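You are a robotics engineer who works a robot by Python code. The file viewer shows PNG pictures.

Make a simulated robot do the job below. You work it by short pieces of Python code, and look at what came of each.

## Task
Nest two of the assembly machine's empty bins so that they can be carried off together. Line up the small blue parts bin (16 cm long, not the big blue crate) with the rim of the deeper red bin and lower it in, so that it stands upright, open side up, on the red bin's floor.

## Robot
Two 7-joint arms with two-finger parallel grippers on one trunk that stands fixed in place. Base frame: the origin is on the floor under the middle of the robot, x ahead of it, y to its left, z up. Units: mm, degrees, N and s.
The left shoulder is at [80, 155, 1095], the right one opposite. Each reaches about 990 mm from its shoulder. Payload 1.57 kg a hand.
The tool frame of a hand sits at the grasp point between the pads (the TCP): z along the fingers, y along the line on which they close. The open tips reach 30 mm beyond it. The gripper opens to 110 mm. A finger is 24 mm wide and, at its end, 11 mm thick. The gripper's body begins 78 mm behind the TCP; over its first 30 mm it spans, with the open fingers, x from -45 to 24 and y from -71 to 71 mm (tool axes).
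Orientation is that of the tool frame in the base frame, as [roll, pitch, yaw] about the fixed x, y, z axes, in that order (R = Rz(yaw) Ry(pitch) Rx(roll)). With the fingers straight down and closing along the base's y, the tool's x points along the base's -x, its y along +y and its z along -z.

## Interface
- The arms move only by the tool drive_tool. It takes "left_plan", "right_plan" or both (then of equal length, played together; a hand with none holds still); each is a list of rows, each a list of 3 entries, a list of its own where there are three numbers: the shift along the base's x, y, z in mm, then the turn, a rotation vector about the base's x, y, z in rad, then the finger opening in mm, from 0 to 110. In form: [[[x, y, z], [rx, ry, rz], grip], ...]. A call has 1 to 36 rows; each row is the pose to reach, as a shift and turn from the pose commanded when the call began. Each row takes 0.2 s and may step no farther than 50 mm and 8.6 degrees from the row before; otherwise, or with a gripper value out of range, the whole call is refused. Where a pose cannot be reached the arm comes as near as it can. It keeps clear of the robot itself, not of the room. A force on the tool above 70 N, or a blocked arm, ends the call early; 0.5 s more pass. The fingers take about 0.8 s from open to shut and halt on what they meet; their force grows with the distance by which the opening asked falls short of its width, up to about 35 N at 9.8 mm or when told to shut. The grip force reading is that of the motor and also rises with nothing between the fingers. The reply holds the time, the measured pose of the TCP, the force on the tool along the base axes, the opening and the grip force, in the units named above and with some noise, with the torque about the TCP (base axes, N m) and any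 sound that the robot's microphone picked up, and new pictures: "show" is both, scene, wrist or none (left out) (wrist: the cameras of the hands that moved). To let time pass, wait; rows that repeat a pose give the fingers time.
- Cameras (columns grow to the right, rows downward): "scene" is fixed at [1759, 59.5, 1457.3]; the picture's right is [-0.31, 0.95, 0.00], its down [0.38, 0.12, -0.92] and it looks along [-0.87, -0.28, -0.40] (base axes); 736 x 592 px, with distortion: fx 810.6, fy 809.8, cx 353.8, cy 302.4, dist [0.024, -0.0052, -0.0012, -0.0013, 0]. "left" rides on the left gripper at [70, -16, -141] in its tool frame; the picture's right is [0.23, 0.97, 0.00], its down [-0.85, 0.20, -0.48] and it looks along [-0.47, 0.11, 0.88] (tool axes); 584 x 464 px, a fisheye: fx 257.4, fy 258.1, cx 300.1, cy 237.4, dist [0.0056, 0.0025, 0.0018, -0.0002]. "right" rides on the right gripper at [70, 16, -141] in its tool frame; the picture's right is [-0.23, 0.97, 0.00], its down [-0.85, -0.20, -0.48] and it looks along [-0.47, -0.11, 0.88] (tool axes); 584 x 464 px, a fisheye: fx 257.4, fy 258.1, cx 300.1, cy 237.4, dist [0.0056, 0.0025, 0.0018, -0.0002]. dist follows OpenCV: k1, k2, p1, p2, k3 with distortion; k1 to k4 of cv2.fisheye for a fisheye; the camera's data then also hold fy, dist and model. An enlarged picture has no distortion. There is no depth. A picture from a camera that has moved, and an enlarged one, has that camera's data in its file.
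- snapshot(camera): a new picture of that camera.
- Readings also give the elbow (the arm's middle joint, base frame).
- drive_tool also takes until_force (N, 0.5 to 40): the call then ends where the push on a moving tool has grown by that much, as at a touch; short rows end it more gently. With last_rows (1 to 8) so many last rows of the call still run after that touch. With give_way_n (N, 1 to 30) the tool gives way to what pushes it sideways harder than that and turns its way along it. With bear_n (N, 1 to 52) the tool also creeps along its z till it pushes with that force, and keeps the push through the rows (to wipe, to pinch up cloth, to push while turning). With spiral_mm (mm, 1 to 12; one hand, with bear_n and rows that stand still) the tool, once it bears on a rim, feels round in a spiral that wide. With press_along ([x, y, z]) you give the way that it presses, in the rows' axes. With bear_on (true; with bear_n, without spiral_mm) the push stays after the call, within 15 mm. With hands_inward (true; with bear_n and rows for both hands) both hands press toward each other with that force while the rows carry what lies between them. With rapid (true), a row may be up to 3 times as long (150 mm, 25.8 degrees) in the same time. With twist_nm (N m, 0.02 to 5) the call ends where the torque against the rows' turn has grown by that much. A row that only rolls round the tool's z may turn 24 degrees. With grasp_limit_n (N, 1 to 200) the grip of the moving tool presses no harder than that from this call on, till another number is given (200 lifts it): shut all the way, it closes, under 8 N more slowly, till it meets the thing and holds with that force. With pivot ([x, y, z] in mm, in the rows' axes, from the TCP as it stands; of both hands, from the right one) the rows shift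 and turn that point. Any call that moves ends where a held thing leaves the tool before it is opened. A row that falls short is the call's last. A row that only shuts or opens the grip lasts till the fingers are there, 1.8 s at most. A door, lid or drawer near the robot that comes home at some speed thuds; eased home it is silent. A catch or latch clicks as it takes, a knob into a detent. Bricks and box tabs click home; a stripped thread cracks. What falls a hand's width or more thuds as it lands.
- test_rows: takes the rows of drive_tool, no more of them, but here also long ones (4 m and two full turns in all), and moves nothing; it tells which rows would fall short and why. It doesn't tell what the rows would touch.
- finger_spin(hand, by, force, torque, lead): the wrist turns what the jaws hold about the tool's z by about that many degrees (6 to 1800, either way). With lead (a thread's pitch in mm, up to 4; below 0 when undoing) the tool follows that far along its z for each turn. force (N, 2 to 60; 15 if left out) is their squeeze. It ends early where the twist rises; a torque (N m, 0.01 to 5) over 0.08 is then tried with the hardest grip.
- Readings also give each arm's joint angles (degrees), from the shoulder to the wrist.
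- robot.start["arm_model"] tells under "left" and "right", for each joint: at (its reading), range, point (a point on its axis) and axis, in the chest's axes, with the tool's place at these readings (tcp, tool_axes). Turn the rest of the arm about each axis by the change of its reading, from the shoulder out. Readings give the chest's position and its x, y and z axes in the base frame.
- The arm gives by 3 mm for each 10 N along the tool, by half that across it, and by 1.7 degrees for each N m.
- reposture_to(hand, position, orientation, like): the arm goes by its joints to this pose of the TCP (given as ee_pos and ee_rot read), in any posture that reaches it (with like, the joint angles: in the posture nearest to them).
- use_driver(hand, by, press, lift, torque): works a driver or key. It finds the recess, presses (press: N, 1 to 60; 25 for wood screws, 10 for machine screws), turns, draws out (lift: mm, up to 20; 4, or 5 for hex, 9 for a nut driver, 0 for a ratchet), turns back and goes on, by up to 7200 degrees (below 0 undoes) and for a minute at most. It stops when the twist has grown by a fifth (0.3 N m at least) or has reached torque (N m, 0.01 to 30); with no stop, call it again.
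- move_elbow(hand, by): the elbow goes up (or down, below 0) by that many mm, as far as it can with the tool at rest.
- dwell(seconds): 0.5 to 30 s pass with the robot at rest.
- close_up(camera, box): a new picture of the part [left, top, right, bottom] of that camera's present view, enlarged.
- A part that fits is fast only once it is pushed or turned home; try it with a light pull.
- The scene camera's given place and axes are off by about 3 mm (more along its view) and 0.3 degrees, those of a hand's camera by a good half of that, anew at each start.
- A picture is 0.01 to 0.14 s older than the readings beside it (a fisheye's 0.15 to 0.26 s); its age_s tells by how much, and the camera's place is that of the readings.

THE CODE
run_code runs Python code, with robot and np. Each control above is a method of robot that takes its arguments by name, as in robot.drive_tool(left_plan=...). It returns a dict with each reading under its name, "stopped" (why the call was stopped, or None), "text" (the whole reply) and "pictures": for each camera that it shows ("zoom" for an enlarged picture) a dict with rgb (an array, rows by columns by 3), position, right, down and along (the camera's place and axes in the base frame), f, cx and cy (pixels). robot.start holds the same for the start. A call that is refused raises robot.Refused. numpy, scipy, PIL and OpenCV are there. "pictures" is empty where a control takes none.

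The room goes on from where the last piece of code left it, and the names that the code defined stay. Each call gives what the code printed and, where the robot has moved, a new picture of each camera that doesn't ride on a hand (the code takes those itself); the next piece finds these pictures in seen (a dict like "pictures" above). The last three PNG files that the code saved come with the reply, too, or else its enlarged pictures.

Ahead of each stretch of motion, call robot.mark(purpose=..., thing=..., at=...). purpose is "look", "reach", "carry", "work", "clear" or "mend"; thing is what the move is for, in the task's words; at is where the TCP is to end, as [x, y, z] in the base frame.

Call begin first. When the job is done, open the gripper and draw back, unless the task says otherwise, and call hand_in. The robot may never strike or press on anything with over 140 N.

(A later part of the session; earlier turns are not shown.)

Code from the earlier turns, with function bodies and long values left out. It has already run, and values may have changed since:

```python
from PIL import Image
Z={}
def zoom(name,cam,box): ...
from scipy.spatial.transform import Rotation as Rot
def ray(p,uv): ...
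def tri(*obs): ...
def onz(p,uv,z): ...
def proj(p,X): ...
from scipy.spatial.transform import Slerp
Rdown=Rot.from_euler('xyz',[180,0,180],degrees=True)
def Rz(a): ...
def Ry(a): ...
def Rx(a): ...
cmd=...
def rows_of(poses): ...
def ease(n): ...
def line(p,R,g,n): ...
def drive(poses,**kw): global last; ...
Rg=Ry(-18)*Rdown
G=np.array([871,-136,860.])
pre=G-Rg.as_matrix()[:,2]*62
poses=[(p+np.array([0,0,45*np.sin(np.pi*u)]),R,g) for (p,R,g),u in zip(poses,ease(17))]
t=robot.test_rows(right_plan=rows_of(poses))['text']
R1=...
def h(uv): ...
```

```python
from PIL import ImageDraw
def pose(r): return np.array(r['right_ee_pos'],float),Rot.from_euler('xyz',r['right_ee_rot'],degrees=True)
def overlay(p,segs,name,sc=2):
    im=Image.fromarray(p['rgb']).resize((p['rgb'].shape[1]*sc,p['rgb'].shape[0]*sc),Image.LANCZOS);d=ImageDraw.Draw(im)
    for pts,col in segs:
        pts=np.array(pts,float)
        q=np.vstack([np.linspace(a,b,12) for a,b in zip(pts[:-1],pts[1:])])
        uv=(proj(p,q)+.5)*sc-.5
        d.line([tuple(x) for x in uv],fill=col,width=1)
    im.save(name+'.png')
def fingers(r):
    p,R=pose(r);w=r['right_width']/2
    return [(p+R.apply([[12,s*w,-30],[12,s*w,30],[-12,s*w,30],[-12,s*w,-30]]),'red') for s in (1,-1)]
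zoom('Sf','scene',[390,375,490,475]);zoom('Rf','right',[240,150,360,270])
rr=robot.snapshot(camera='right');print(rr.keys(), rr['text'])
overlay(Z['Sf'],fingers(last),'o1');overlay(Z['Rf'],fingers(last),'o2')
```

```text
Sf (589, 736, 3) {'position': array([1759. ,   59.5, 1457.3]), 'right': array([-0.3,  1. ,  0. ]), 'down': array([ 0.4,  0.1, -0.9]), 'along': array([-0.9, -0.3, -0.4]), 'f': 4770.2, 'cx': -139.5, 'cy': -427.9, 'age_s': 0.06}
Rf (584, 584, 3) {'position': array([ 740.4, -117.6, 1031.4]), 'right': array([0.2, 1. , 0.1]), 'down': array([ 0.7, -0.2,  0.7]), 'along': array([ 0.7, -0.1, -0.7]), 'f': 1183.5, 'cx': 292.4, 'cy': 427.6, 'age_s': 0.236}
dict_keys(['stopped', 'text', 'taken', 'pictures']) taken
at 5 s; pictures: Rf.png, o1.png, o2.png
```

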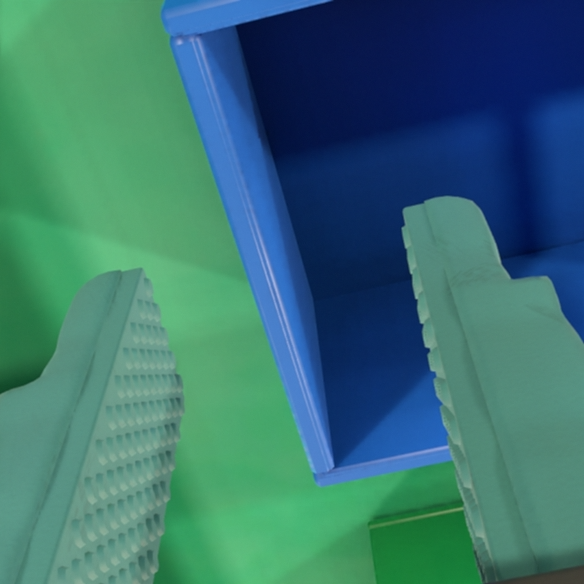

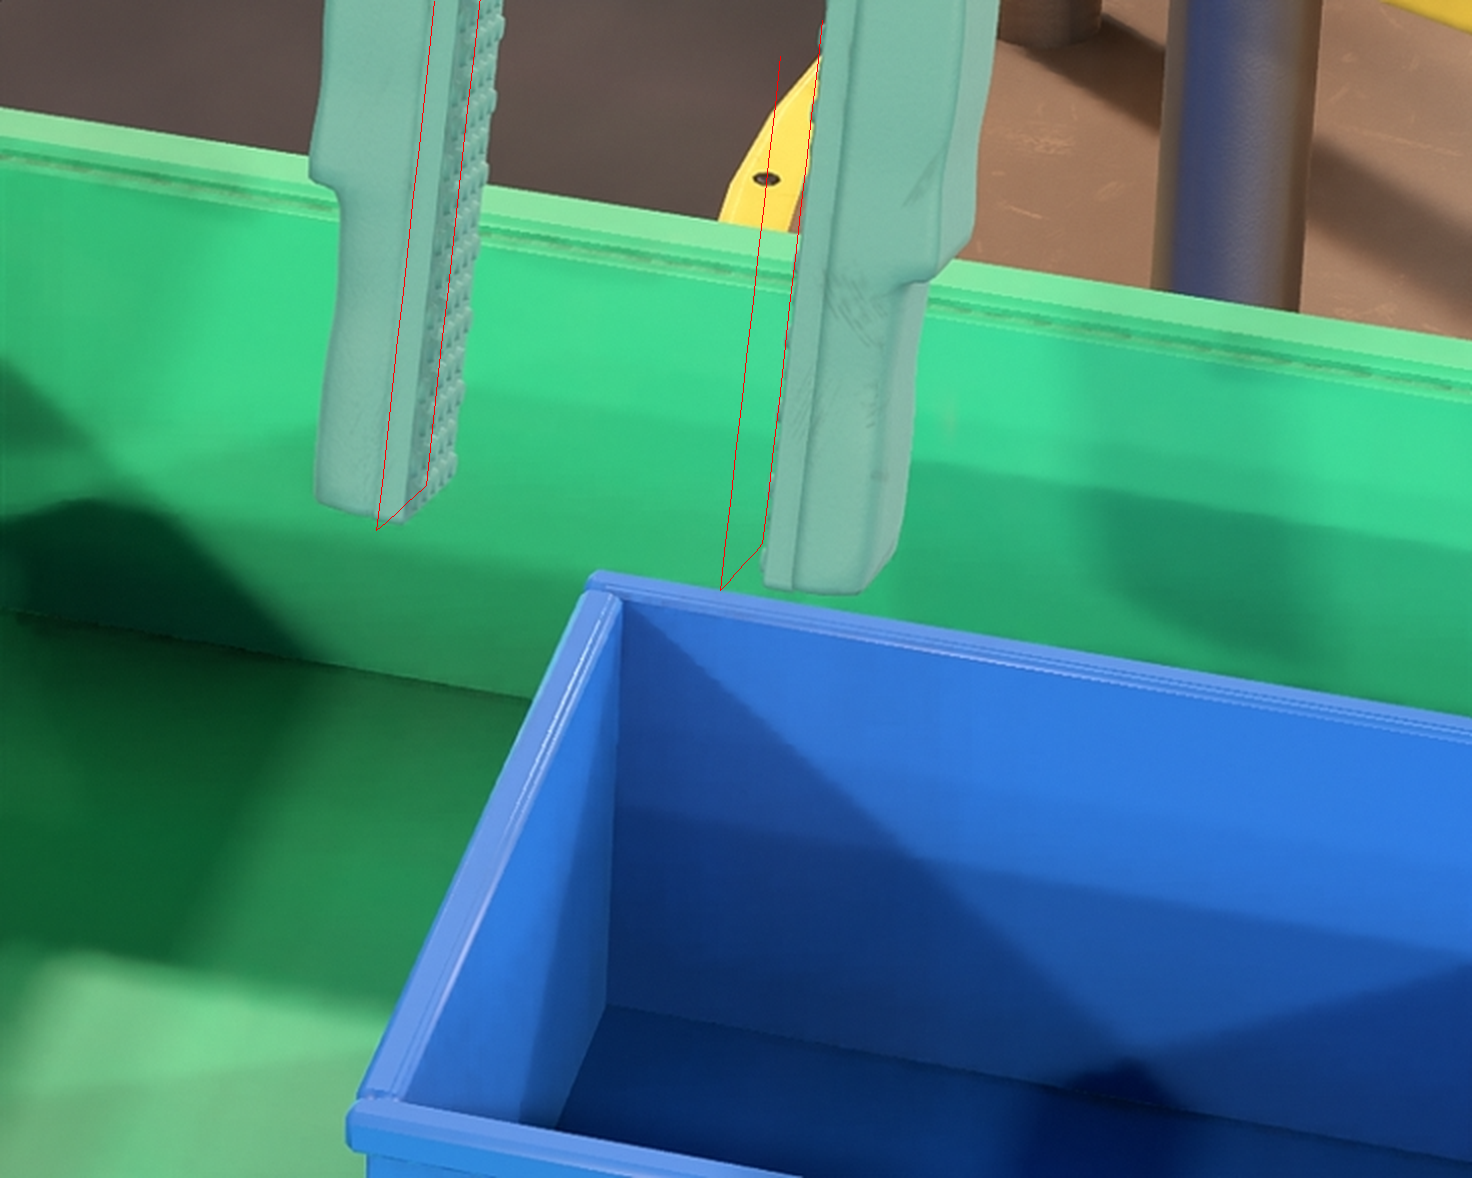

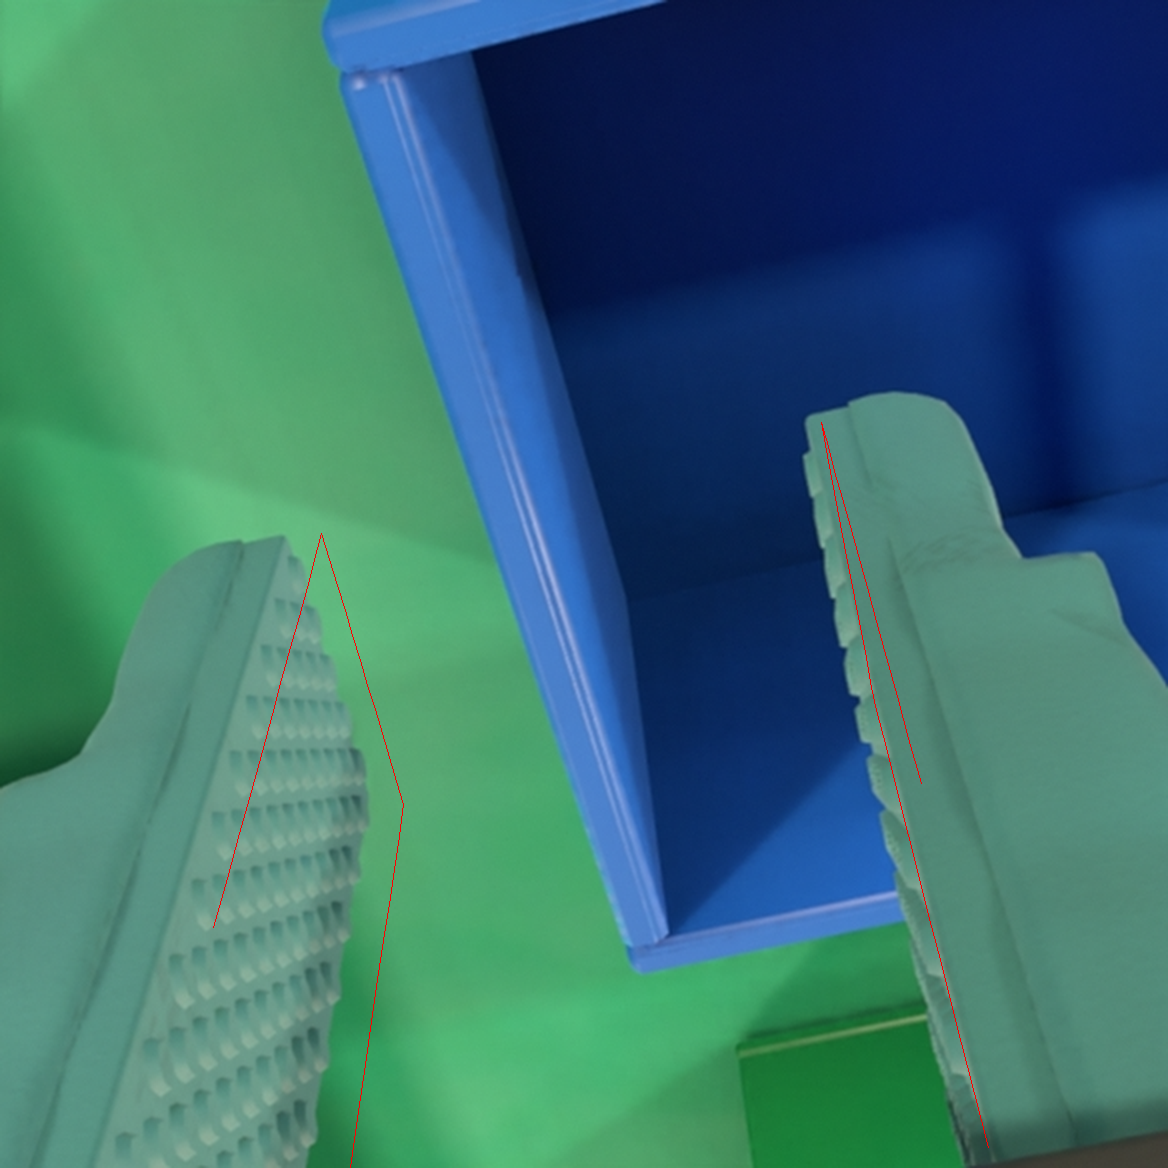

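```python
p,R=pose(last)
cmd['p']=p.copy()   # re-base my bookkeeping on the reading
G=np.array([872,-139.2,860.])
robot.mark(purpose='reach',thing='small blue parts bin',at=G.tolist())
poses=line(G,Rg,30,7)
poses+= [(G,Rg,0.),(G,Rg,0.)]
r=drive(poses)
rg=r
R2=robot.snapshot(camera='right')['pictures']['right']
Image.fromarray(R2['rgb']).resize((1168,928),Image.LANCZOS).save('R2.png')
zoom('Sb2','scene',[385,370,575,545])
```

```text
stopped: None
time_s: 7.4
right_ee_pos: [872.2, -140.7, 862.8]
right_ee_rot: [179.8, 18.0, 179.6]
right_ft_force: [0.8, 0.1, 1.2]
right_mean force: [0.17, -0.4, 0.51]
right_ft_torque: [-0.02, 0.0, 0.01]
right_width: 2.6
right_gripper_force: 34.3
right_joint angles: [-0.7, 69.0, 1.2, 44.9, -13.6, 48.7, 7.2]
right_elbow: [461.7, -167.9, 1199.7]
right joints allow a turn about the tool's z of: [100.0, -190.0]
Sb2 (589, 736, 3) {'position': array([1759. ,   59.5, 1457.3]), 'right': array([-0.3,  1. ,  0. ]), 'down': array([ 0.4,  0.1, -0.9]), 'along': array([-0.9, -0.3, -0.4]), 'f': 2728.4, 'cx': -56.6, 'cy': -228.0, 'age_s': 0.092}
at 7 s; pictures: scene, R2.png, Sb2.png
```

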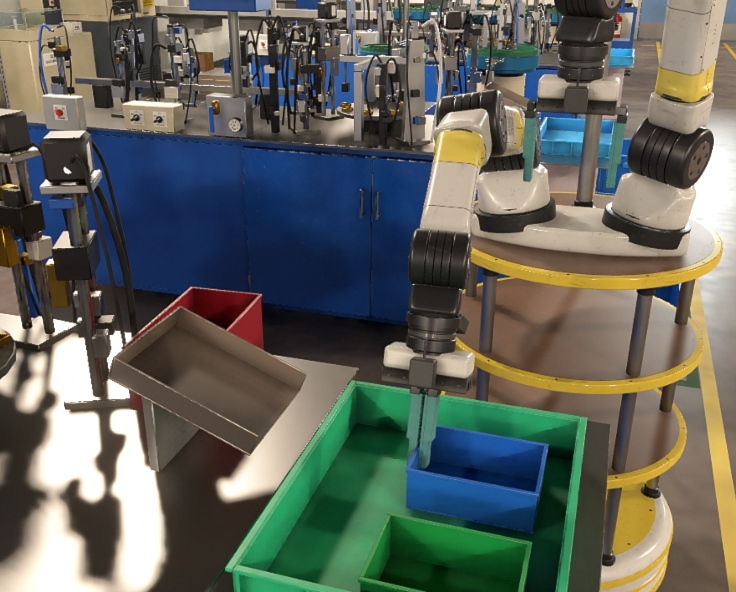

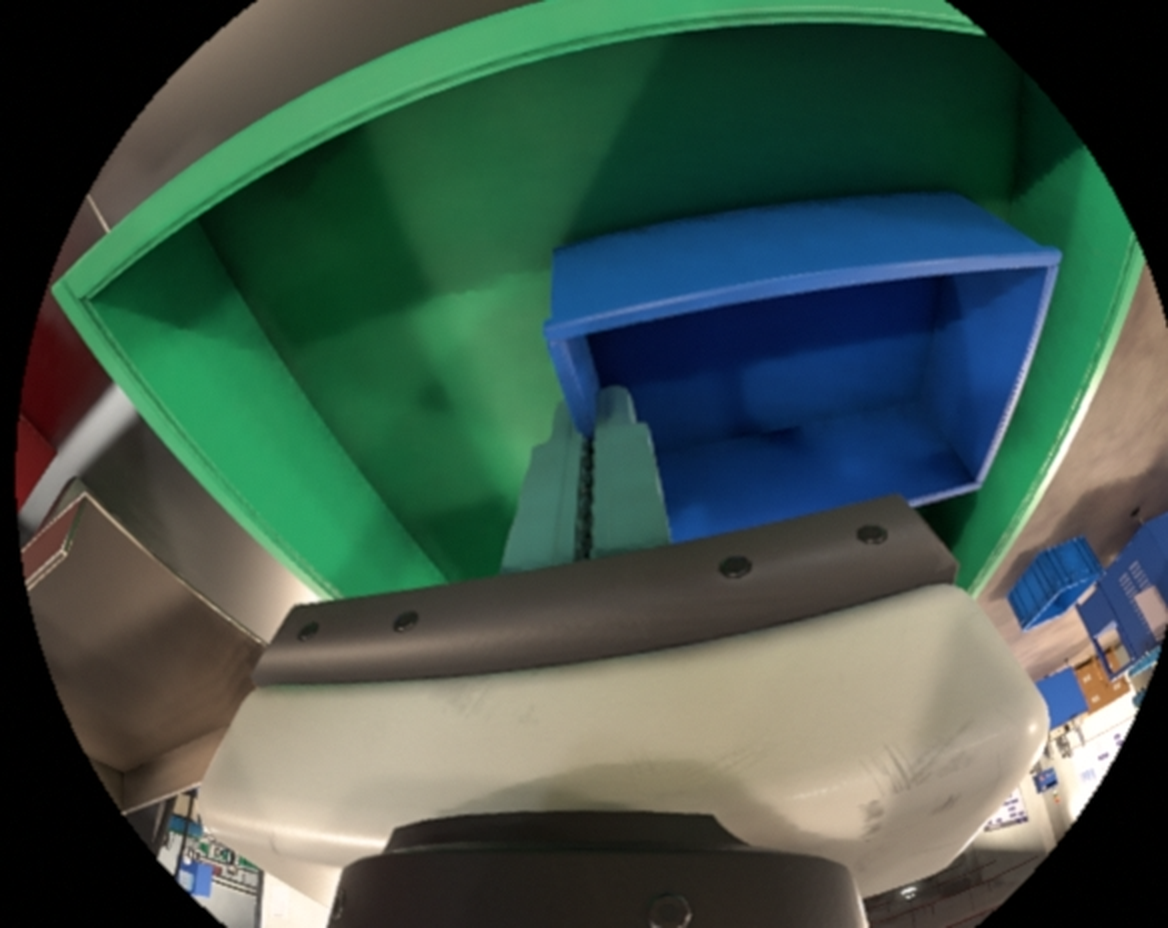

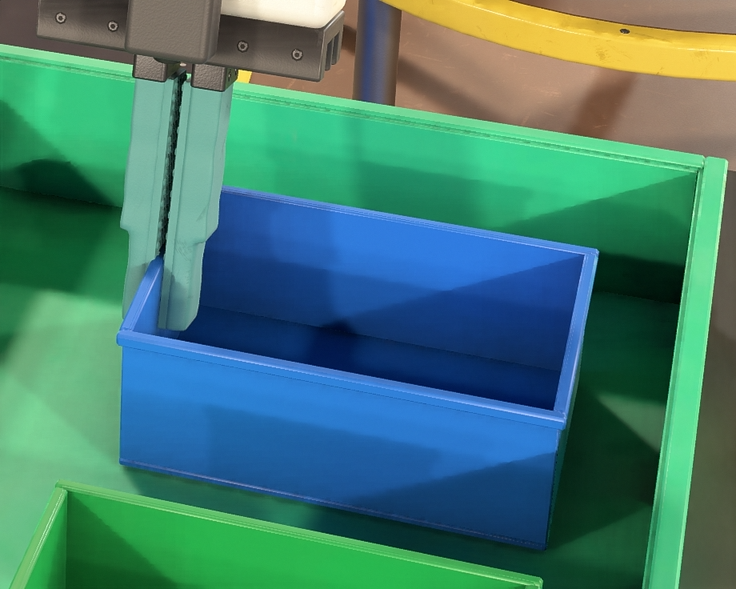

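```python
pg,Rgm=pose(rg)
cmd['p']=pg.copy()
# blue bin corners in the tool frame
Bw=np.array([[x,y,z] for z in (860.7,799) for x,y in ((821.5,-143.7),(821.5,20.5),(934,20.5),(934,-143.7))])
Bt=Rgm.inv().apply(Bw-pg)
from scipy.interpolate import BSpline
end=np.array([617,-553.5,1000.])
ctrl=np.array([pg,pg+[0,0,60],pg+[-5,0,145],[740,-190,1020],[630,-310,1025],[605,-480,1020],end])
k=3;kn=np.r_[[0]*k,np.linspace(0,1,len(ctrl)-k+1),[1]*k]
c=BSpline(kn,ctrl,k)(np.linspace(0,1,600));s=np.r_[0,np.cumsum(np.linalg.norm(np.diff(c,axis=0),axis=1))]
poses=[]
for u in ease(30):
    d=u*s[-1];p=np.array([np.interp(d,s,c[:,i]) for i in range(3)])
    v=np.clip((d-170)/(s[-1]-170),0,1);v=v*v*(3-2*v)
    poses.append((p,Rz(-86.5*v)*Rg,0.))
def boxd(P,lo,hi): return np.linalg.norm(np.maximum(0,np.maximum(np.array(lo)-P,P-np.array(hi))),axis=1).min()
mt=1e9;mc=1e9
for p,R,g in poses:
    W=p+R.apply(Bt);E=np.vstack([np.linspace(a,b,12) for a in W for b in W])
    mt=min(mt,boxd(E,(810,-520,790),(985,-310,985)));mc=min(mc,boxd(E,(745,-278,790),(757,68,866)))
print('length',s[-1],'tray clearance',mt,'crate',mc)
t=robot.test_rows(right_plan=rows_of(poses))['text'];print(t)
if 'every row' in t and mt>20 and mc>30:
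    robot.mark(purpose='carry',thing='small blue parts bin',at=[622,-553,857])
    r=drive(poses);rc=r
    R3=robot.snapshot(camera='right')['pictures']['right']
    Image.fromarray(R3['rgb']).resize((1168,928),Image.LANCZOS).save('R3.png')
    zoom('Sr3','scene',[110,190,300,370])
    zoom('Lr3','left',[5,140,115,275])
```

```text
length 649.3946133158519 tray clearance 11.181643857343715 crate 60.36391879432474
every row is in reach
at 7 s; pictures: scene
```

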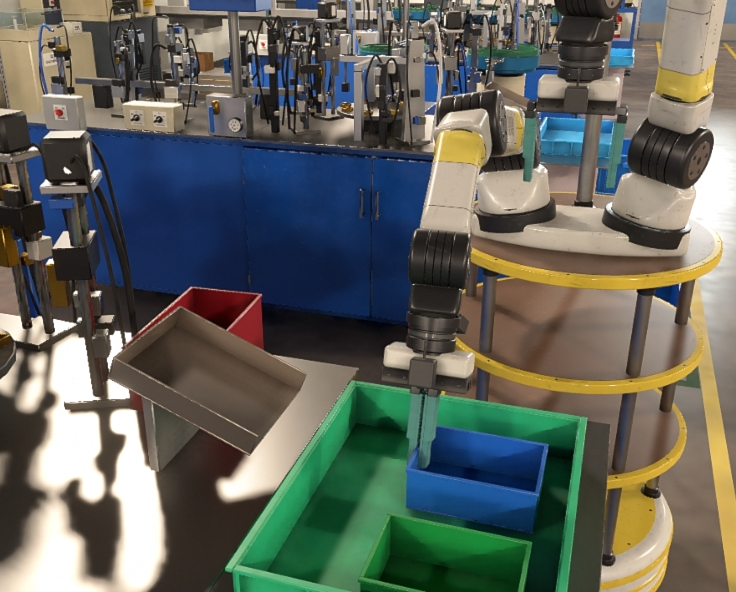

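```python
ctrl=np.array([pg,pg+[0,0,60],pg+[-5,0,145],[725,-180,1020],[605,-300,1025],[600,-480,1020],end])
c=BSpline(kn,ctrl,k)(np.linspace(0,1,600));s=np.r_[0,np.cumsum(np.linalg.norm(np.diff(c,axis=0),axis=1))]
poses=[]
for u in ease(30):
    d=u*s[-1];p=np.array([np.interp(d,s,c[:,i]) for i in range(3)])
    v=np.clip((d-170)/(s[-1]-170),0,1);v=0.5*v+0.5*v*v*(3-2*v)
    poses.append((p,Rz(-86.5*v)*Rg,0.))
mt=1e9;mc=1e9
for p,R,g in poses:
    W=p+R.apply(Bt);E=np.vstack([np.linspace(a,b,12) for a in W for b in W])
    mt=min(mt,boxd(E,(810,-520,790),(985,-310,985)));mc=min(mc,boxd(E,(745,-278,790),(757,68,866)))
print('length',s[-1],'tray clearance',mt,'crate',mc)
t=robot.test_rows(right_plan=rows_of(poses))['text'];print(t)
if 'every row' in t and mt>20 and mc>30:
    robot.mark(purpose='carry',thing='small blue parts bin',at=[622,-553,857])
    r=drive(poses);rc=r
    R3=robot.snapshot(camera='right')['pictures']['right']
    Image.fromarray(R3['rgb']).resize((1168,928),Image.LANCZOS).save('R3.png')
    zoom('Sr3','scene',[110,190,300,370])
    zoom('Lr3','left',[15,140,115,275])
```

```text
length 668.6500169309304 tray clearance 28.559198683655268 crate 60.09669535816861
every row is in reach
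stopped: None
time_s: 14.5
right_ee_pos: [617.2, -553.8, 999.8]
right_ee_rot: [179.9, 18.0, 93.4]
right_ft_force: [-0.3, 0.5, -0.8]
right_ft_torque: [-0.02, 0.07, 0.02]
right_width: 2.6
right_gripper_force: 34.9
right_joint angles: [13.0, 40.2, -27.5, 75.0, -5.8, 52.0, 57.1]
right_elbow: [346.3, -277.3, 1353.3]
right joints allow a turn about the tool's z of: [150.0, -260.0]
Sr3 (589, 736, 3) {'position': array([1759. ,   59.5, 1457.3]), 'right': array([-0.3,  1. ,  0. ]), 'down': array([ 0.4,  0.1, -0.9]), 'along': array([-0.9, -0.3, -0.4]), 'f': 2650.1, 'cx': 852.9, 'cy': 367.3, 'age_s': 0.095}
Lr3 (584, 584, 3) {'position': array([ 443. ,  -26. , 1300.9]), 'right': array([-0.2,  1. ,  0. ]), 'down': array([0.9, 0.2, 0.5]), 'along': array([ 0.5,  0.1, -0.9]), 'f': 243.1, 'cx': 521.2, 'cy': 521.2, 'age_s': 0.187}
at 15 s; pictures: scene, R3.png, Sr3.png, Lr3.png
```

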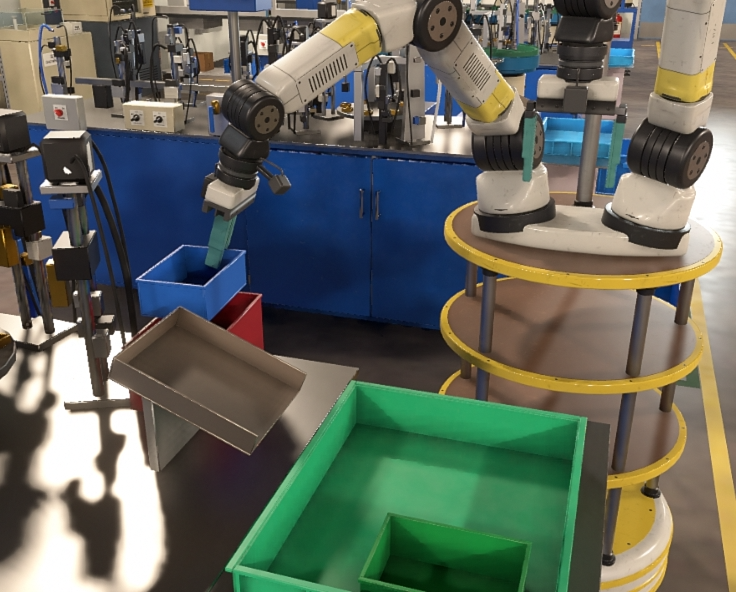

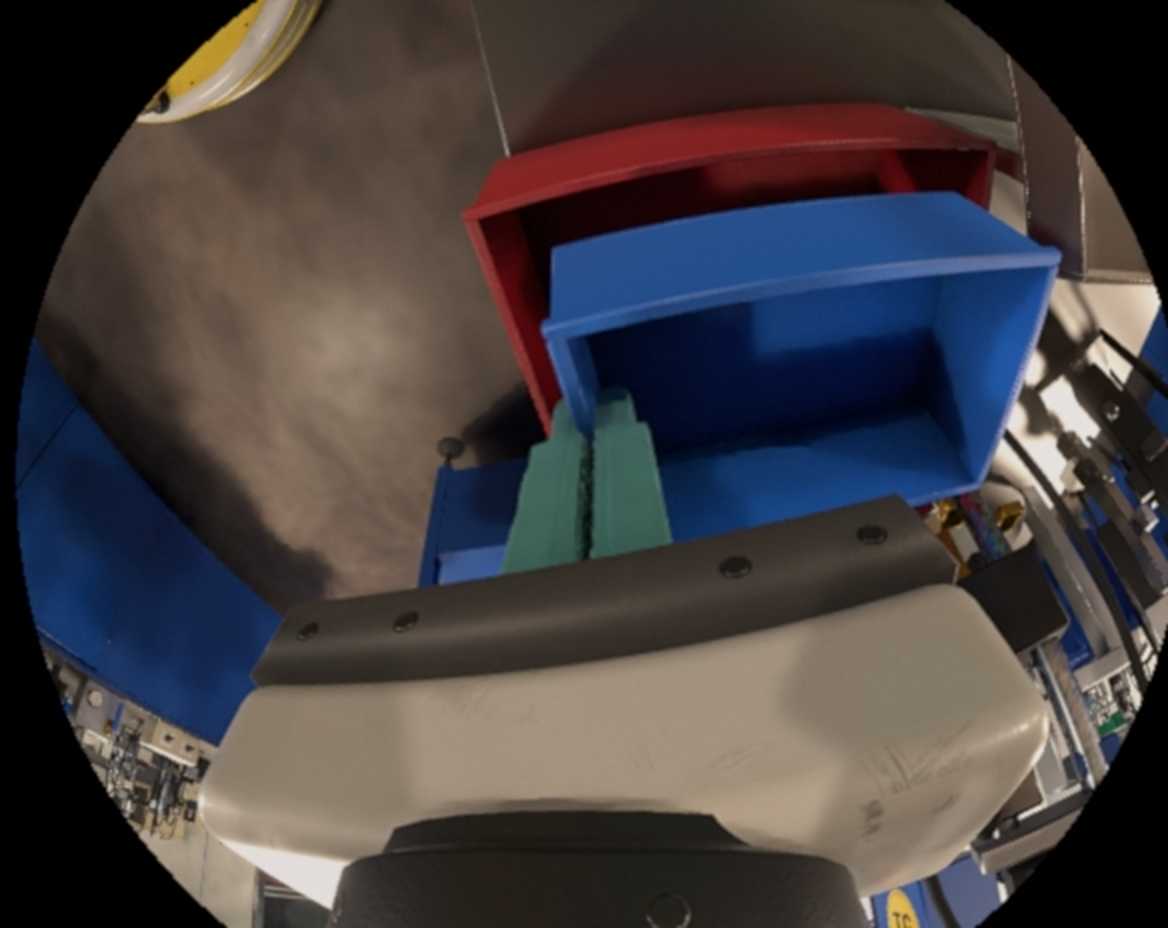

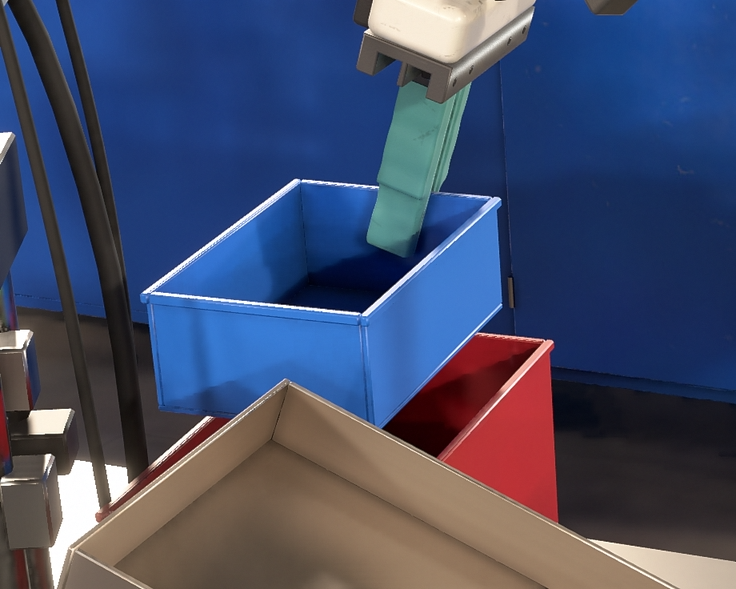

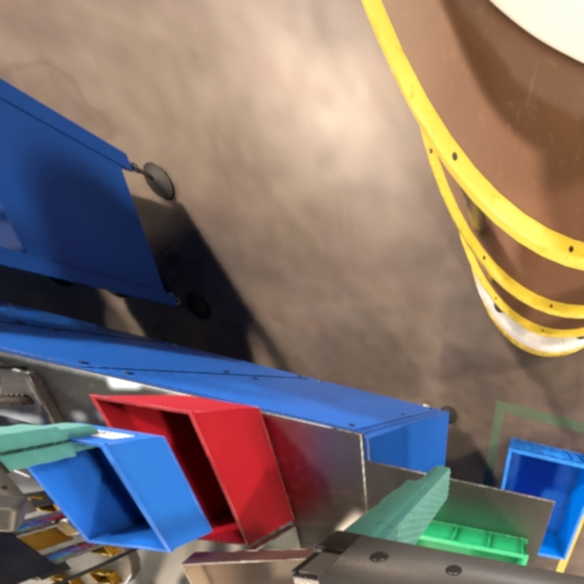

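```python
zoom('Ra','right',[220,65,310,180])
zoom('Rc','right',[425,40,545,150])
zoom('Sr4','scene',[125,235,275,350])
for n in ('Ra','Rc','Sr4'): overlay(Z[n],[],n)
```

```text
Ra (584, 584, 3) {'position': array([ 626.5, -443.1, 1112.8]), 'right': array([ 1. , -0.2,  0.1]), 'down': array([-0.2, -0.7,  0.7]), 'along': array([-0.1, -0.7, -0.7]), 'f': 987.8, 'cx': 457.6, 'cy': 807.4, 'age_s': 0.238}
Rc (584, 584, 3) {'position': array([ 626.5, -443.1, 1112.8]), 'right': array([ 1. , -0.2,  0.1]), 'down': array([-0.2, -0.7,  0.7]), 'along': array([-0.1, -0.7, -0.7]), 'f': 331.6, 'cx': -127.2, 'cy': 710.9, 'age_s': 0.238}
Sr4 (589, 736, 3) {'position': array([1759. ,   59.5, 1457.3]), 'right': array([-0.3,  1. ,  0. ]), 'down': array([ 0.4,  0.1, -0.9]), 'along': array([-0.9, -0.3, -0.4]), 'f': 3992.9, 'cx': 1123.6, 'cy': 342.9, 'age_s': 0.095}
at 15 s; pictures: Ra.png, Rc.png, Sr4.png
```

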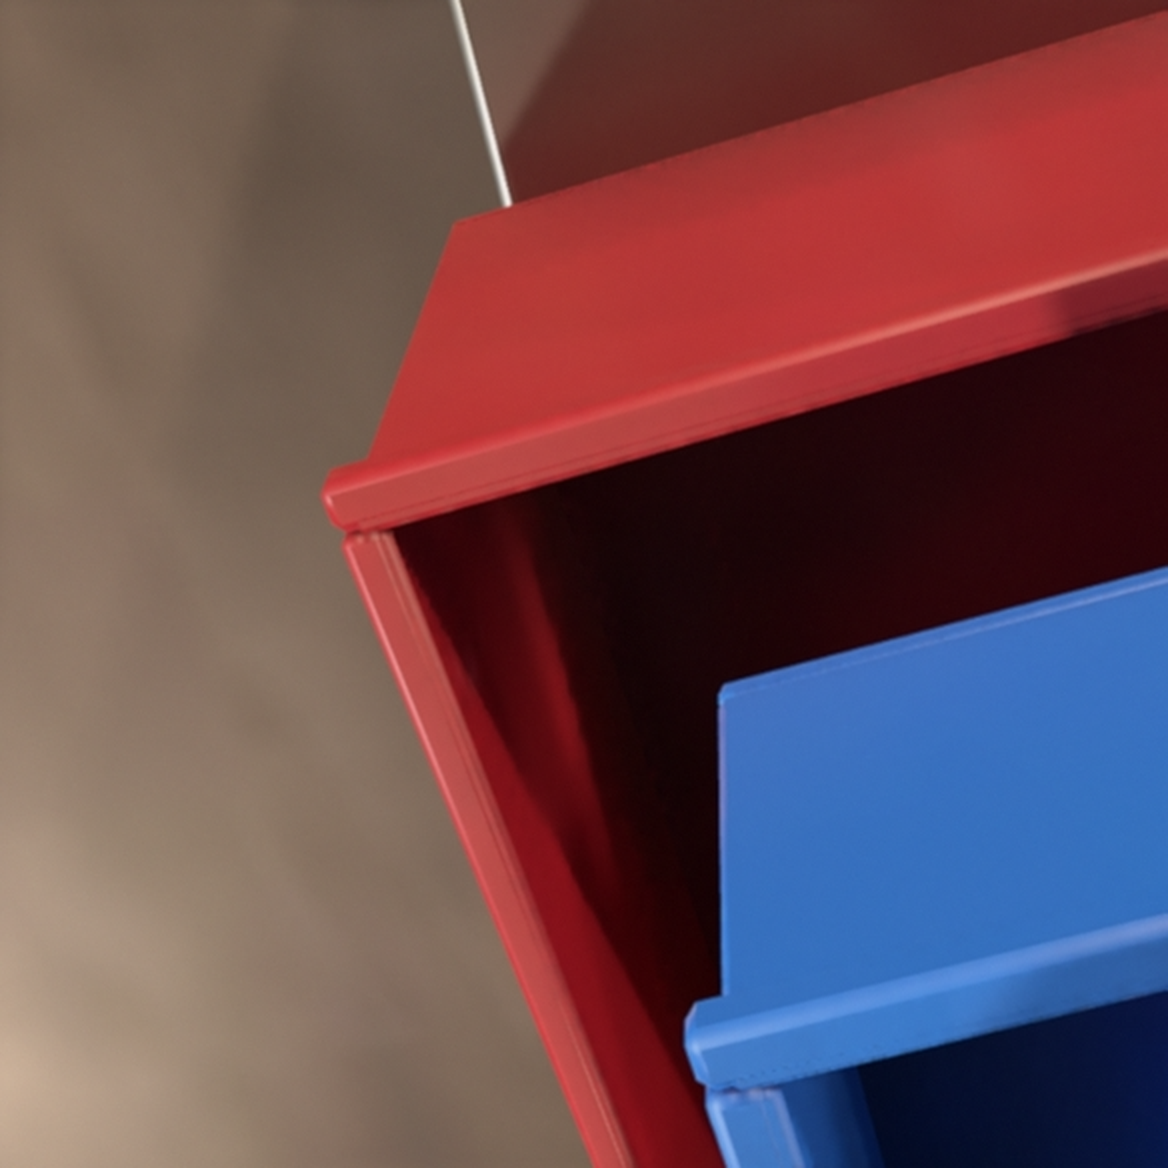

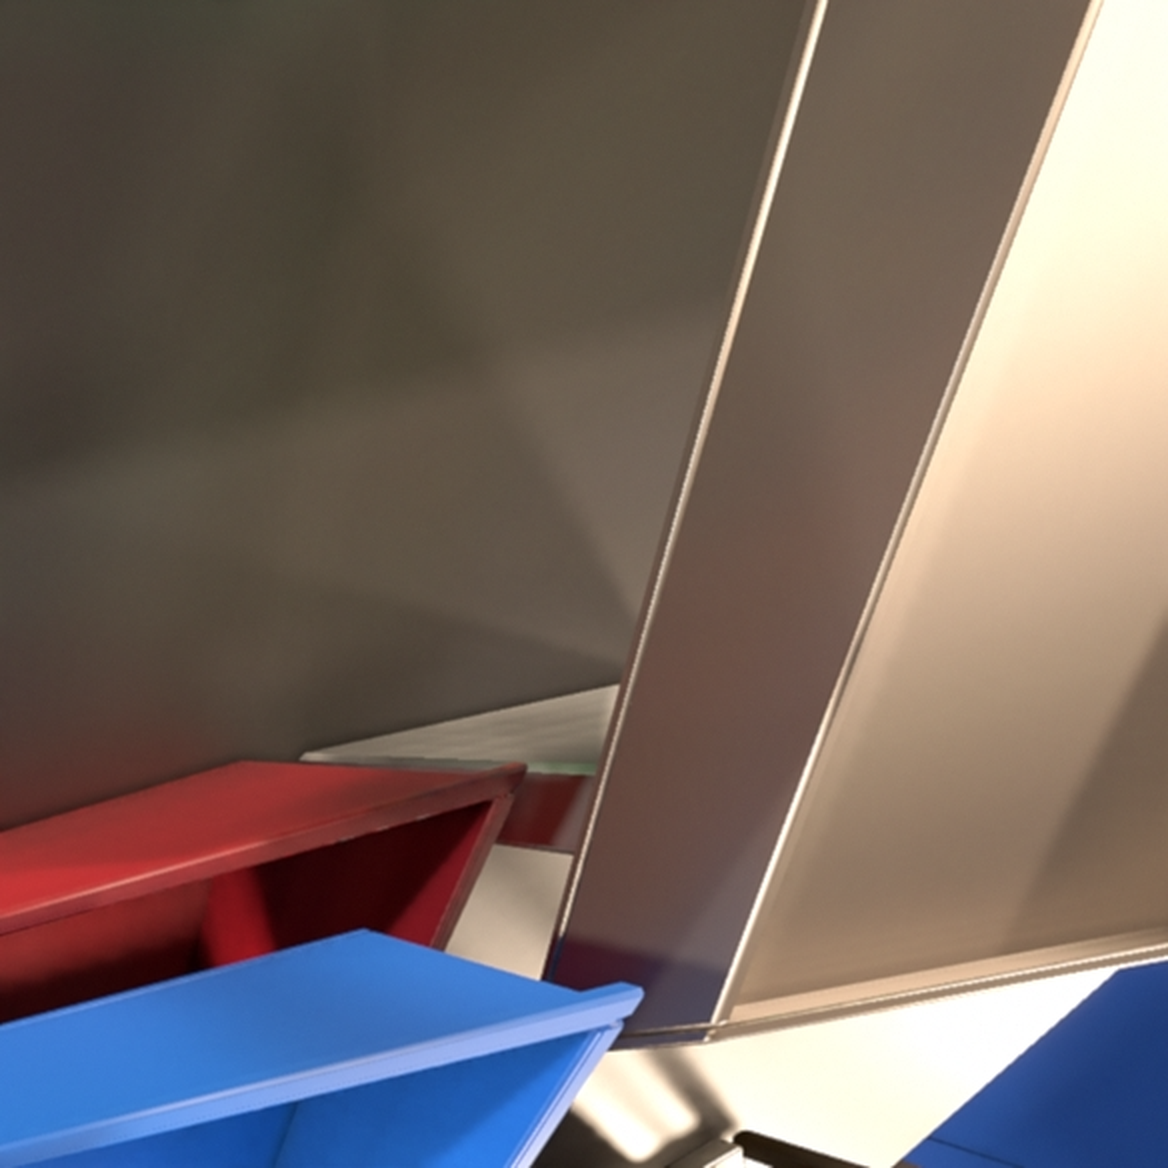

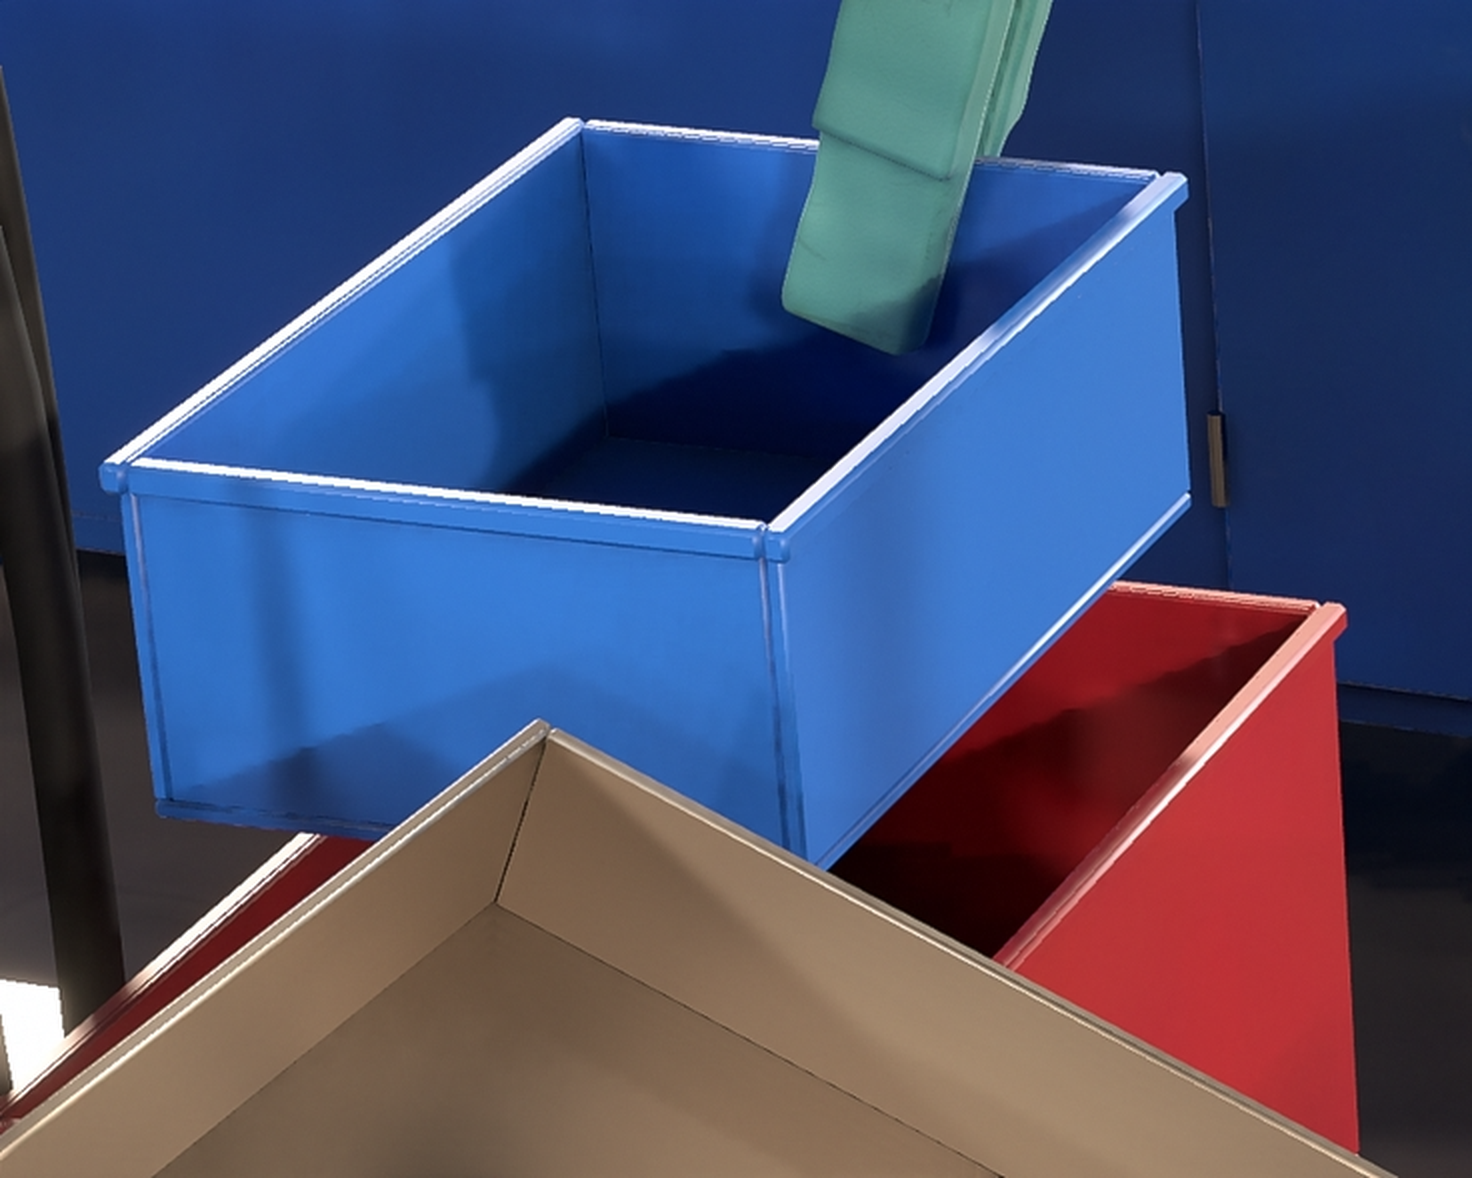

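```python
pc,Rc=pose(rc)
print('model',pc+Rc.apply(Bt))
A,C,S4=Z['Ra'],Z['Rc'],Z['Sr4']
print('red lo+ top',tri((A,h((324,494))),(S4,h((1347,606)))), tri((A,h((324,494))),(Z['Rr'],(380,192))))
print('red lo+ bottom',tri((A,h((454,221))),(Z['Rr'],(400,101))))
print('red hi+ top',tri((C,h((528,766))),(Z['Lr2'],(449,485))))
print('blue lo+ top',tri((A,h((686,1042))),(S4,h((1187,175)))))
print('blue hi+ top',tri((C,h((644,990))),(S4,h((789,536)))))
print('blue lo+ bot',tri((A,h((720,684))),(S4,h((1191,507)))))
print('blue hi- top',tri((R3,h((982,487))),(S4,h((100,464)))))
print('tray',tri((C,h((709,1040))),(S4,h((541,719)))))
for z in (906,908.5):
    a=onz(A,h((324,494)),z);b=onz(C,h((528,766)),z);print('red outer',a,b,np.degrees(np.arctan2(*(b-a)[[1,0]])))
    a=onz(A,h((394,528)),z);b=onz(C,h((494,798)),z);print('red inner',a,b,np.degrees(np.arctan2(*(b-a)[[1,0]])))
for z in (786,790,793):
    print('red bot',onz(A,h((454,221)),z),onz(C,h((243,761)),z))
for z in (997.5,):
    a=onz(A,h((686,1042)),z);b=onz(C,h((644,990)),z);print('blue outer',a,b,np.degrees(np.arctan2(*(b-a)[[1,0]])))
    print([onz(S4,h(u),z) for u in ((566,117),(1187,175),(789,536),(100,464))])
a=onz(A,h((720,684)),936);b=onz(C,h((364,929)),936);print('blue bot',a,b,np.degrees(np.arctan2(*(b-a)[[1,0]])))
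```

```text
model [[ 610.9 -503.4  997.7]
 [ 774.7 -492.6  997.4]
 [ 782.1 -604.9  997.4]
 [ 618.3 -615.7  997.7]
 [ 610.8 -503.4  936. ]
 [ 774.6 -492.6  935.7]
 [ 782.  -604.9  935.7]
 [ 618.2 -615.7  936. ]]
red lo+ top (array([ 577.5, -493.8,  909.9]), array([1.8, 1.8])) (array([ 578.3, -495. ,  911. ]), array([0.3, 0.3]))
red lo+ bottom (array([ 580.1, -496.3,  800.8]), array([0.1, 0.1]))
red hi+ top (array([ 822. , -479.7,  907.9]), array([0., 0.]))
blue lo+ top (array([ 610. , -503.8, 1000.9]), array([1.5, 1.5]))
blue hi+ top (array([ 771.4, -493.9,  999.9]), array([1.3, 1.3]))
blue lo+ bot (array([ 611.9, -505.7,  940.8]), array([1.5, 1.5]))
blue hi- top (array([ 779.9, -606. , 1000.4]), array([0.4, 0.4]))
tray (array([ 813. , -513.6,  984.3]), array([0.9, 0.9]))
red outer [ 577.1 -496.6  906. ] [ 823.7 -480.   906. ] 3.8463131133659223
red inner [ 582.5 -500.5  906. ] [ 819.1 -484.9  906. ] 3.786661240693301
red outer [ 577.7 -496.   908.5] [ 821.4 -479.6  908.5] 3.8463131133659236
red inner [ 583.  -499.8  908.5] [ 816.8 -484.4  908.5] 3.7866612406933027
red bot [ 577.9 -498.7  786. ] [ 827.9 -482.5  786. ]
red bot [ 578.5 -498.   790. ] [ 825.4 -482.   790. ]
red bot [ 579.  -497.5  793. ] [ 823.6 -481.6  793. ]
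blue outer [ 609.8 -507.4  997.5] [ 775.8 -496.4  997.5] 3.7783004641103064
[array([ 609.1, -620.3,  997.5]), array([ 602.8, -505.8,  997.5]), array([ 767.7, -494.8,  997.5]), array([ 774.4, -609.5,  997.5])]
blue bot [ 611.9 -509.   936. ] [ 775.1 -498.5  936. ] 3.6735922777323164
at 15 s; pictures: none, as the robot has not moved
```

```python
from scipy.optimize import least_squares
# (picture, camera id, pose id, object, (sl, sw, bottom), pixel); sl along length, sw across
O=[]
for c_,a,b in [((-1,1,0),(141,62),(546,300)),((1,1,0),(671,150),(948,237)),((1,-1,0),(630,370),(909,436)),((-1,-1,0),(52,261),(612,498))]:
    O+= [(Z['Sb'],0,0,'b0',c_,a),(R1,1,2,'b0',c_,h(b))]
O+=[(Z['Rb1'],1,2,'b0',(-1,1,0),(29,298)),(Z['Rb1'],1,2,'b0',(1,1,0),(523,173)),(Z['Rb1'],1,2,'b0',(1,-1,0),(429,431)),(Z['Rb1'],1,2,'b0',(-1,-1,0),(94,498)),
    (Z['Rb1'],1,2,'b0',(-1,1,1),(36,237)),(Z['Rb1'],1,2,'b0',(1,1,1),(420,136)),(Z['Sb'],0,0,'b0',(-1,-1,1),(55,429)),(Z['Sb'],0,0,'b0',(1,-1,1),(605,537)),
    (Z['Rb'],1,1,'b0',(1,1,0),(299,249)),(Z['Rb'],1,1,'b0',(1,-1,0),(260,356))]
O+=[(S4,0,0,'b1',(-1,-1,0),h((566,117))),(S4,0,0,'b1',(-1,1,0),h((1187,175))),(S4,0,0,'b1',(1,1,0),h((789,536))),(S4,0,0,'b1',(1,-1,0),h((99,465))),
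    (S4,0,0,'b1',(-1,1,1),h((1191,507))),(S4,0,0,'b1',(1,-1,1),h((156,817))),
    (A,1,3,'b1',(-1,1,0),h((684,1042))),(C,1,3,'b1',(1,1,0),h((644,990))),(A,1,3,'b1',(-1,1,1),h((720,684))),(C,1,3,'b1',(1,1,1),h((364,929))),(R3,1,3,'b1',(1,-1,0),h((982,487))),
    (Z['Lr3'],2,0,'b1',(1,1,0),(171,552)),(Z['Lr3'],2,0,'b1',(1,-1,0),(88,541))]
O+=[(Z['Sr'],0,0,'r',(-1,-1,0),(319,58)),(S4,0,0,'r',(-1,1,0),h((1347,606))),(Z['Sr'],0,0,'r',(1,-1,0),(80,268)),(Z['Sr'],0,0,'r',(1,-1,1),(113,482)),
    (Z['Rr'],1,1,'r',(-1,-1,0),(52,281)),(Z['Rr'],1,1,'r',(-1,1,0),(380,192)),(Z['Rr'],1,1,'r',(-1,1,1),(400,101)),
    (A,1,3,'r',(-1,1,0),h((322,494))),(C,1,3,'r',(1,1,0),h((528,766))),(A,1,3,'r',(-1,1,1),h((454,221))),(C,1,3,'r',(1,1,1),h((243,761)))]
for c_,a in [((-1,-1,0),(97,148)),((-1,1,0),(320,181)),((1,1,0),(449,485)),((1,-1,0),(284,464)),((-1,1,1),(474,174)),((1,1,1),(551,428))]:
    O.append((Z['Lr2'],2,0,'r',c_,a))
def corner(x,ob,c_):
    if ob=='r': dims=x[31:34];t=x[34:37];R=Rz(x[37])
    elif ob=='b0': dims=x[18:21];t=x[21:24];R=Rz(x[24])
    else: dims=x[18:21];t=x[25:28];R=Rot.from_euler('xyz',x[28:31],degrees=True)
    lip=x[38]*c_[2]
    return t+R.apply([c_[0]*(dims[0]/2-lip),c_[1]*(dims[1]/2-lip),-dims[2]*c_[2]])
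def cray(x,p,ci,uv):
    o,d=ray(p,uv);M=np.stack([p['right'],p['down'],p['along']],1);e=x[6*ci:6*ci+6]
    return o+M@e[:3],Rot.from_rotvec(M@np.radians(e[3:])).apply(d)
def res(x):
    out=[]
    for p,ci,pi,ob,c_,uv in O:
        o,d=cray(x,p,ci,uv)
        if pi: o=o+x[36+3*pi:39+3*pi]
        X=corner(x,ob,c_)-o
        out+=list(np.cross(d,X)/(0.4 if ci<2 and pi!=1 else 1.0))
    out+=list(x[:18]/np.array([3,3,5,.3,.3,.3]+[1.7,1.7,2.5,.17,.17,.17]*2))+list(x[39:]/0.5)
    return np.array(out)
x0=np.r_[np.zeros(18),164,112,61,877,-60,861,90,696,-554,998,0,0,3.7,245,131,118,704,-553,908,3.7,2,np.zeros(9)]
sol=least_squares(res,x0);X=sol.x
np.set_printoptions(precision=2)
print('rms',np.sqrt(np.mean(sol.fun**2)),'cams',X[:18].reshape(3,6))
print('blue dims',X[18:21],'start',X[21:25],'held',X[25:31]);print('red dims',X[31:34],'pose',X[34:38],'lip',X[38])
print('blue in red frame',Rz(-X[37]).apply(X[25:28]-X[34:37]))
def conz(p,ci,uv,z):
    o,d=cray(X,p,ci,uv);return o+d*(z-o[2])/d[2]
print('red inner corners',[Rz(-X[37]).apply(conz(p,1,h(uv),X[36])-X[34:37]) for p,uv in ((A,(394,528)),(C,(494,798)))])
print('table edge',conz(A,1,h((508,205)),X[36]-X[33]))
```

```text
rms 0.6322554212469179 cams [[-2.85 -1.05  6.91 -0.12 -0.06  0.07]
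 [ 0.49 -1.28  0.63 -0.14 -0.08 -0.02]
 [ 1.86 -0.15 -3.26  0.32 -0.05 -0.09]]
blue dims [163.55 112.61  59.29] start [877.88 -62.08 860.2   90.  ] held [ 695.77 -556.74  998.27   -0.22   -0.11    3.78]
red dims [242.95 132.87 108.37] pose [ 703.94 -553.72  908.02    3.72] lip 1.726356066096491
blue in red frame [-8.34 -2.48 90.25]
red inner corners [array([-116.78,   61.68,    0.  ]), array([116.4 ,  61.85,   0.  ])]
table edge [ 587.58 -496.04  799.65]
at 15 s; pictures: none, as the robot has not moved
```

```python
cmd['p']=pc.copy()
sh=Rz(X[37]).apply([5,2.5,0])
zs=np.r_[pc[2]-3,np.linspace(pc[2]-8,873,24),869.5,867,865,863.5,862,861,860]
poses=[(np.r_[(pc+sh*min(1,(pc[2]-z)/20))[:2],z],cmd['R'],0.) for z in zs]
robot.mark(purpose='carry',thing='small blue parts bin',at=[float(poses[-1][0][0]),float(poses[-1][0][1]),863])
r=drive(poses,until_force=3);rd=r
R4=robot.snapshot(camera='right')['pictures']['right']
Image.fromarray(R4['rgb']).resize((1168,928),Image.LANCZOS).save('R4.png')
zoom('Sr5','scene',[100,270,310,440]);zoom('Lr5','left',[25,140,115,265])
```

```text
stopped: stopped in row 31 (right hand): the force on the tool changed by as much as was asked; the commanded pose now lies on the row's line, as far along as the tool got
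time_s: 21.4
right_ee_pos: [621.1, -548.9, 863.8]
right_ee_rot: [179.8, 18.0, 93.4]
right_ft_force: [0.5, 0.8, 1.0]
right_ft_torque: [0.03, 0.04, 0.04]
right_width: 2.6
right_gripper_force: 34.7
right_joint angles: [15.0, 51.1, -26.5, 78.9, -3.8, 37.9, 59.6]
right_elbow: [389.0, -292.1, 1298.5]
right joints allow a turn about the tool's z of: [150.0, -270.0]
stopped in row 31 (right hand): the force on the tool changed by as much as was asked; the commanded pose now lies on the row's line, as far along as the tool got
Sr5 (589, 736, 3) {'position': array([1759. ,   59.5, 1457.3]), 'right': array([-0.31,  0.95,  0.  ]), 'down': array([ 0.38,  0.12, -0.92]), 'along': array([-0.87, -0.28, -0.4 ]), 'f': 2804.6, 'cx': 881.1, 'cy': 112.1, 'age_s': 0.052}
Lr5 (584, 584, 3) {'position': array([ 443. ,  -26. , 1300.9]), 'right': array([-0.23,  0.97,  0.  ]), 'down': array([0.86, 0.2 , 0.48]), 'along': array([ 0.46,  0.11, -0.88]), 'f': 549.7, 'cx': 1064.7, 'cy': 430.9, 'age_s': 0.177}
at 21 s; pictures: scene, R4.png, Sr5.png, Lr5.png
```

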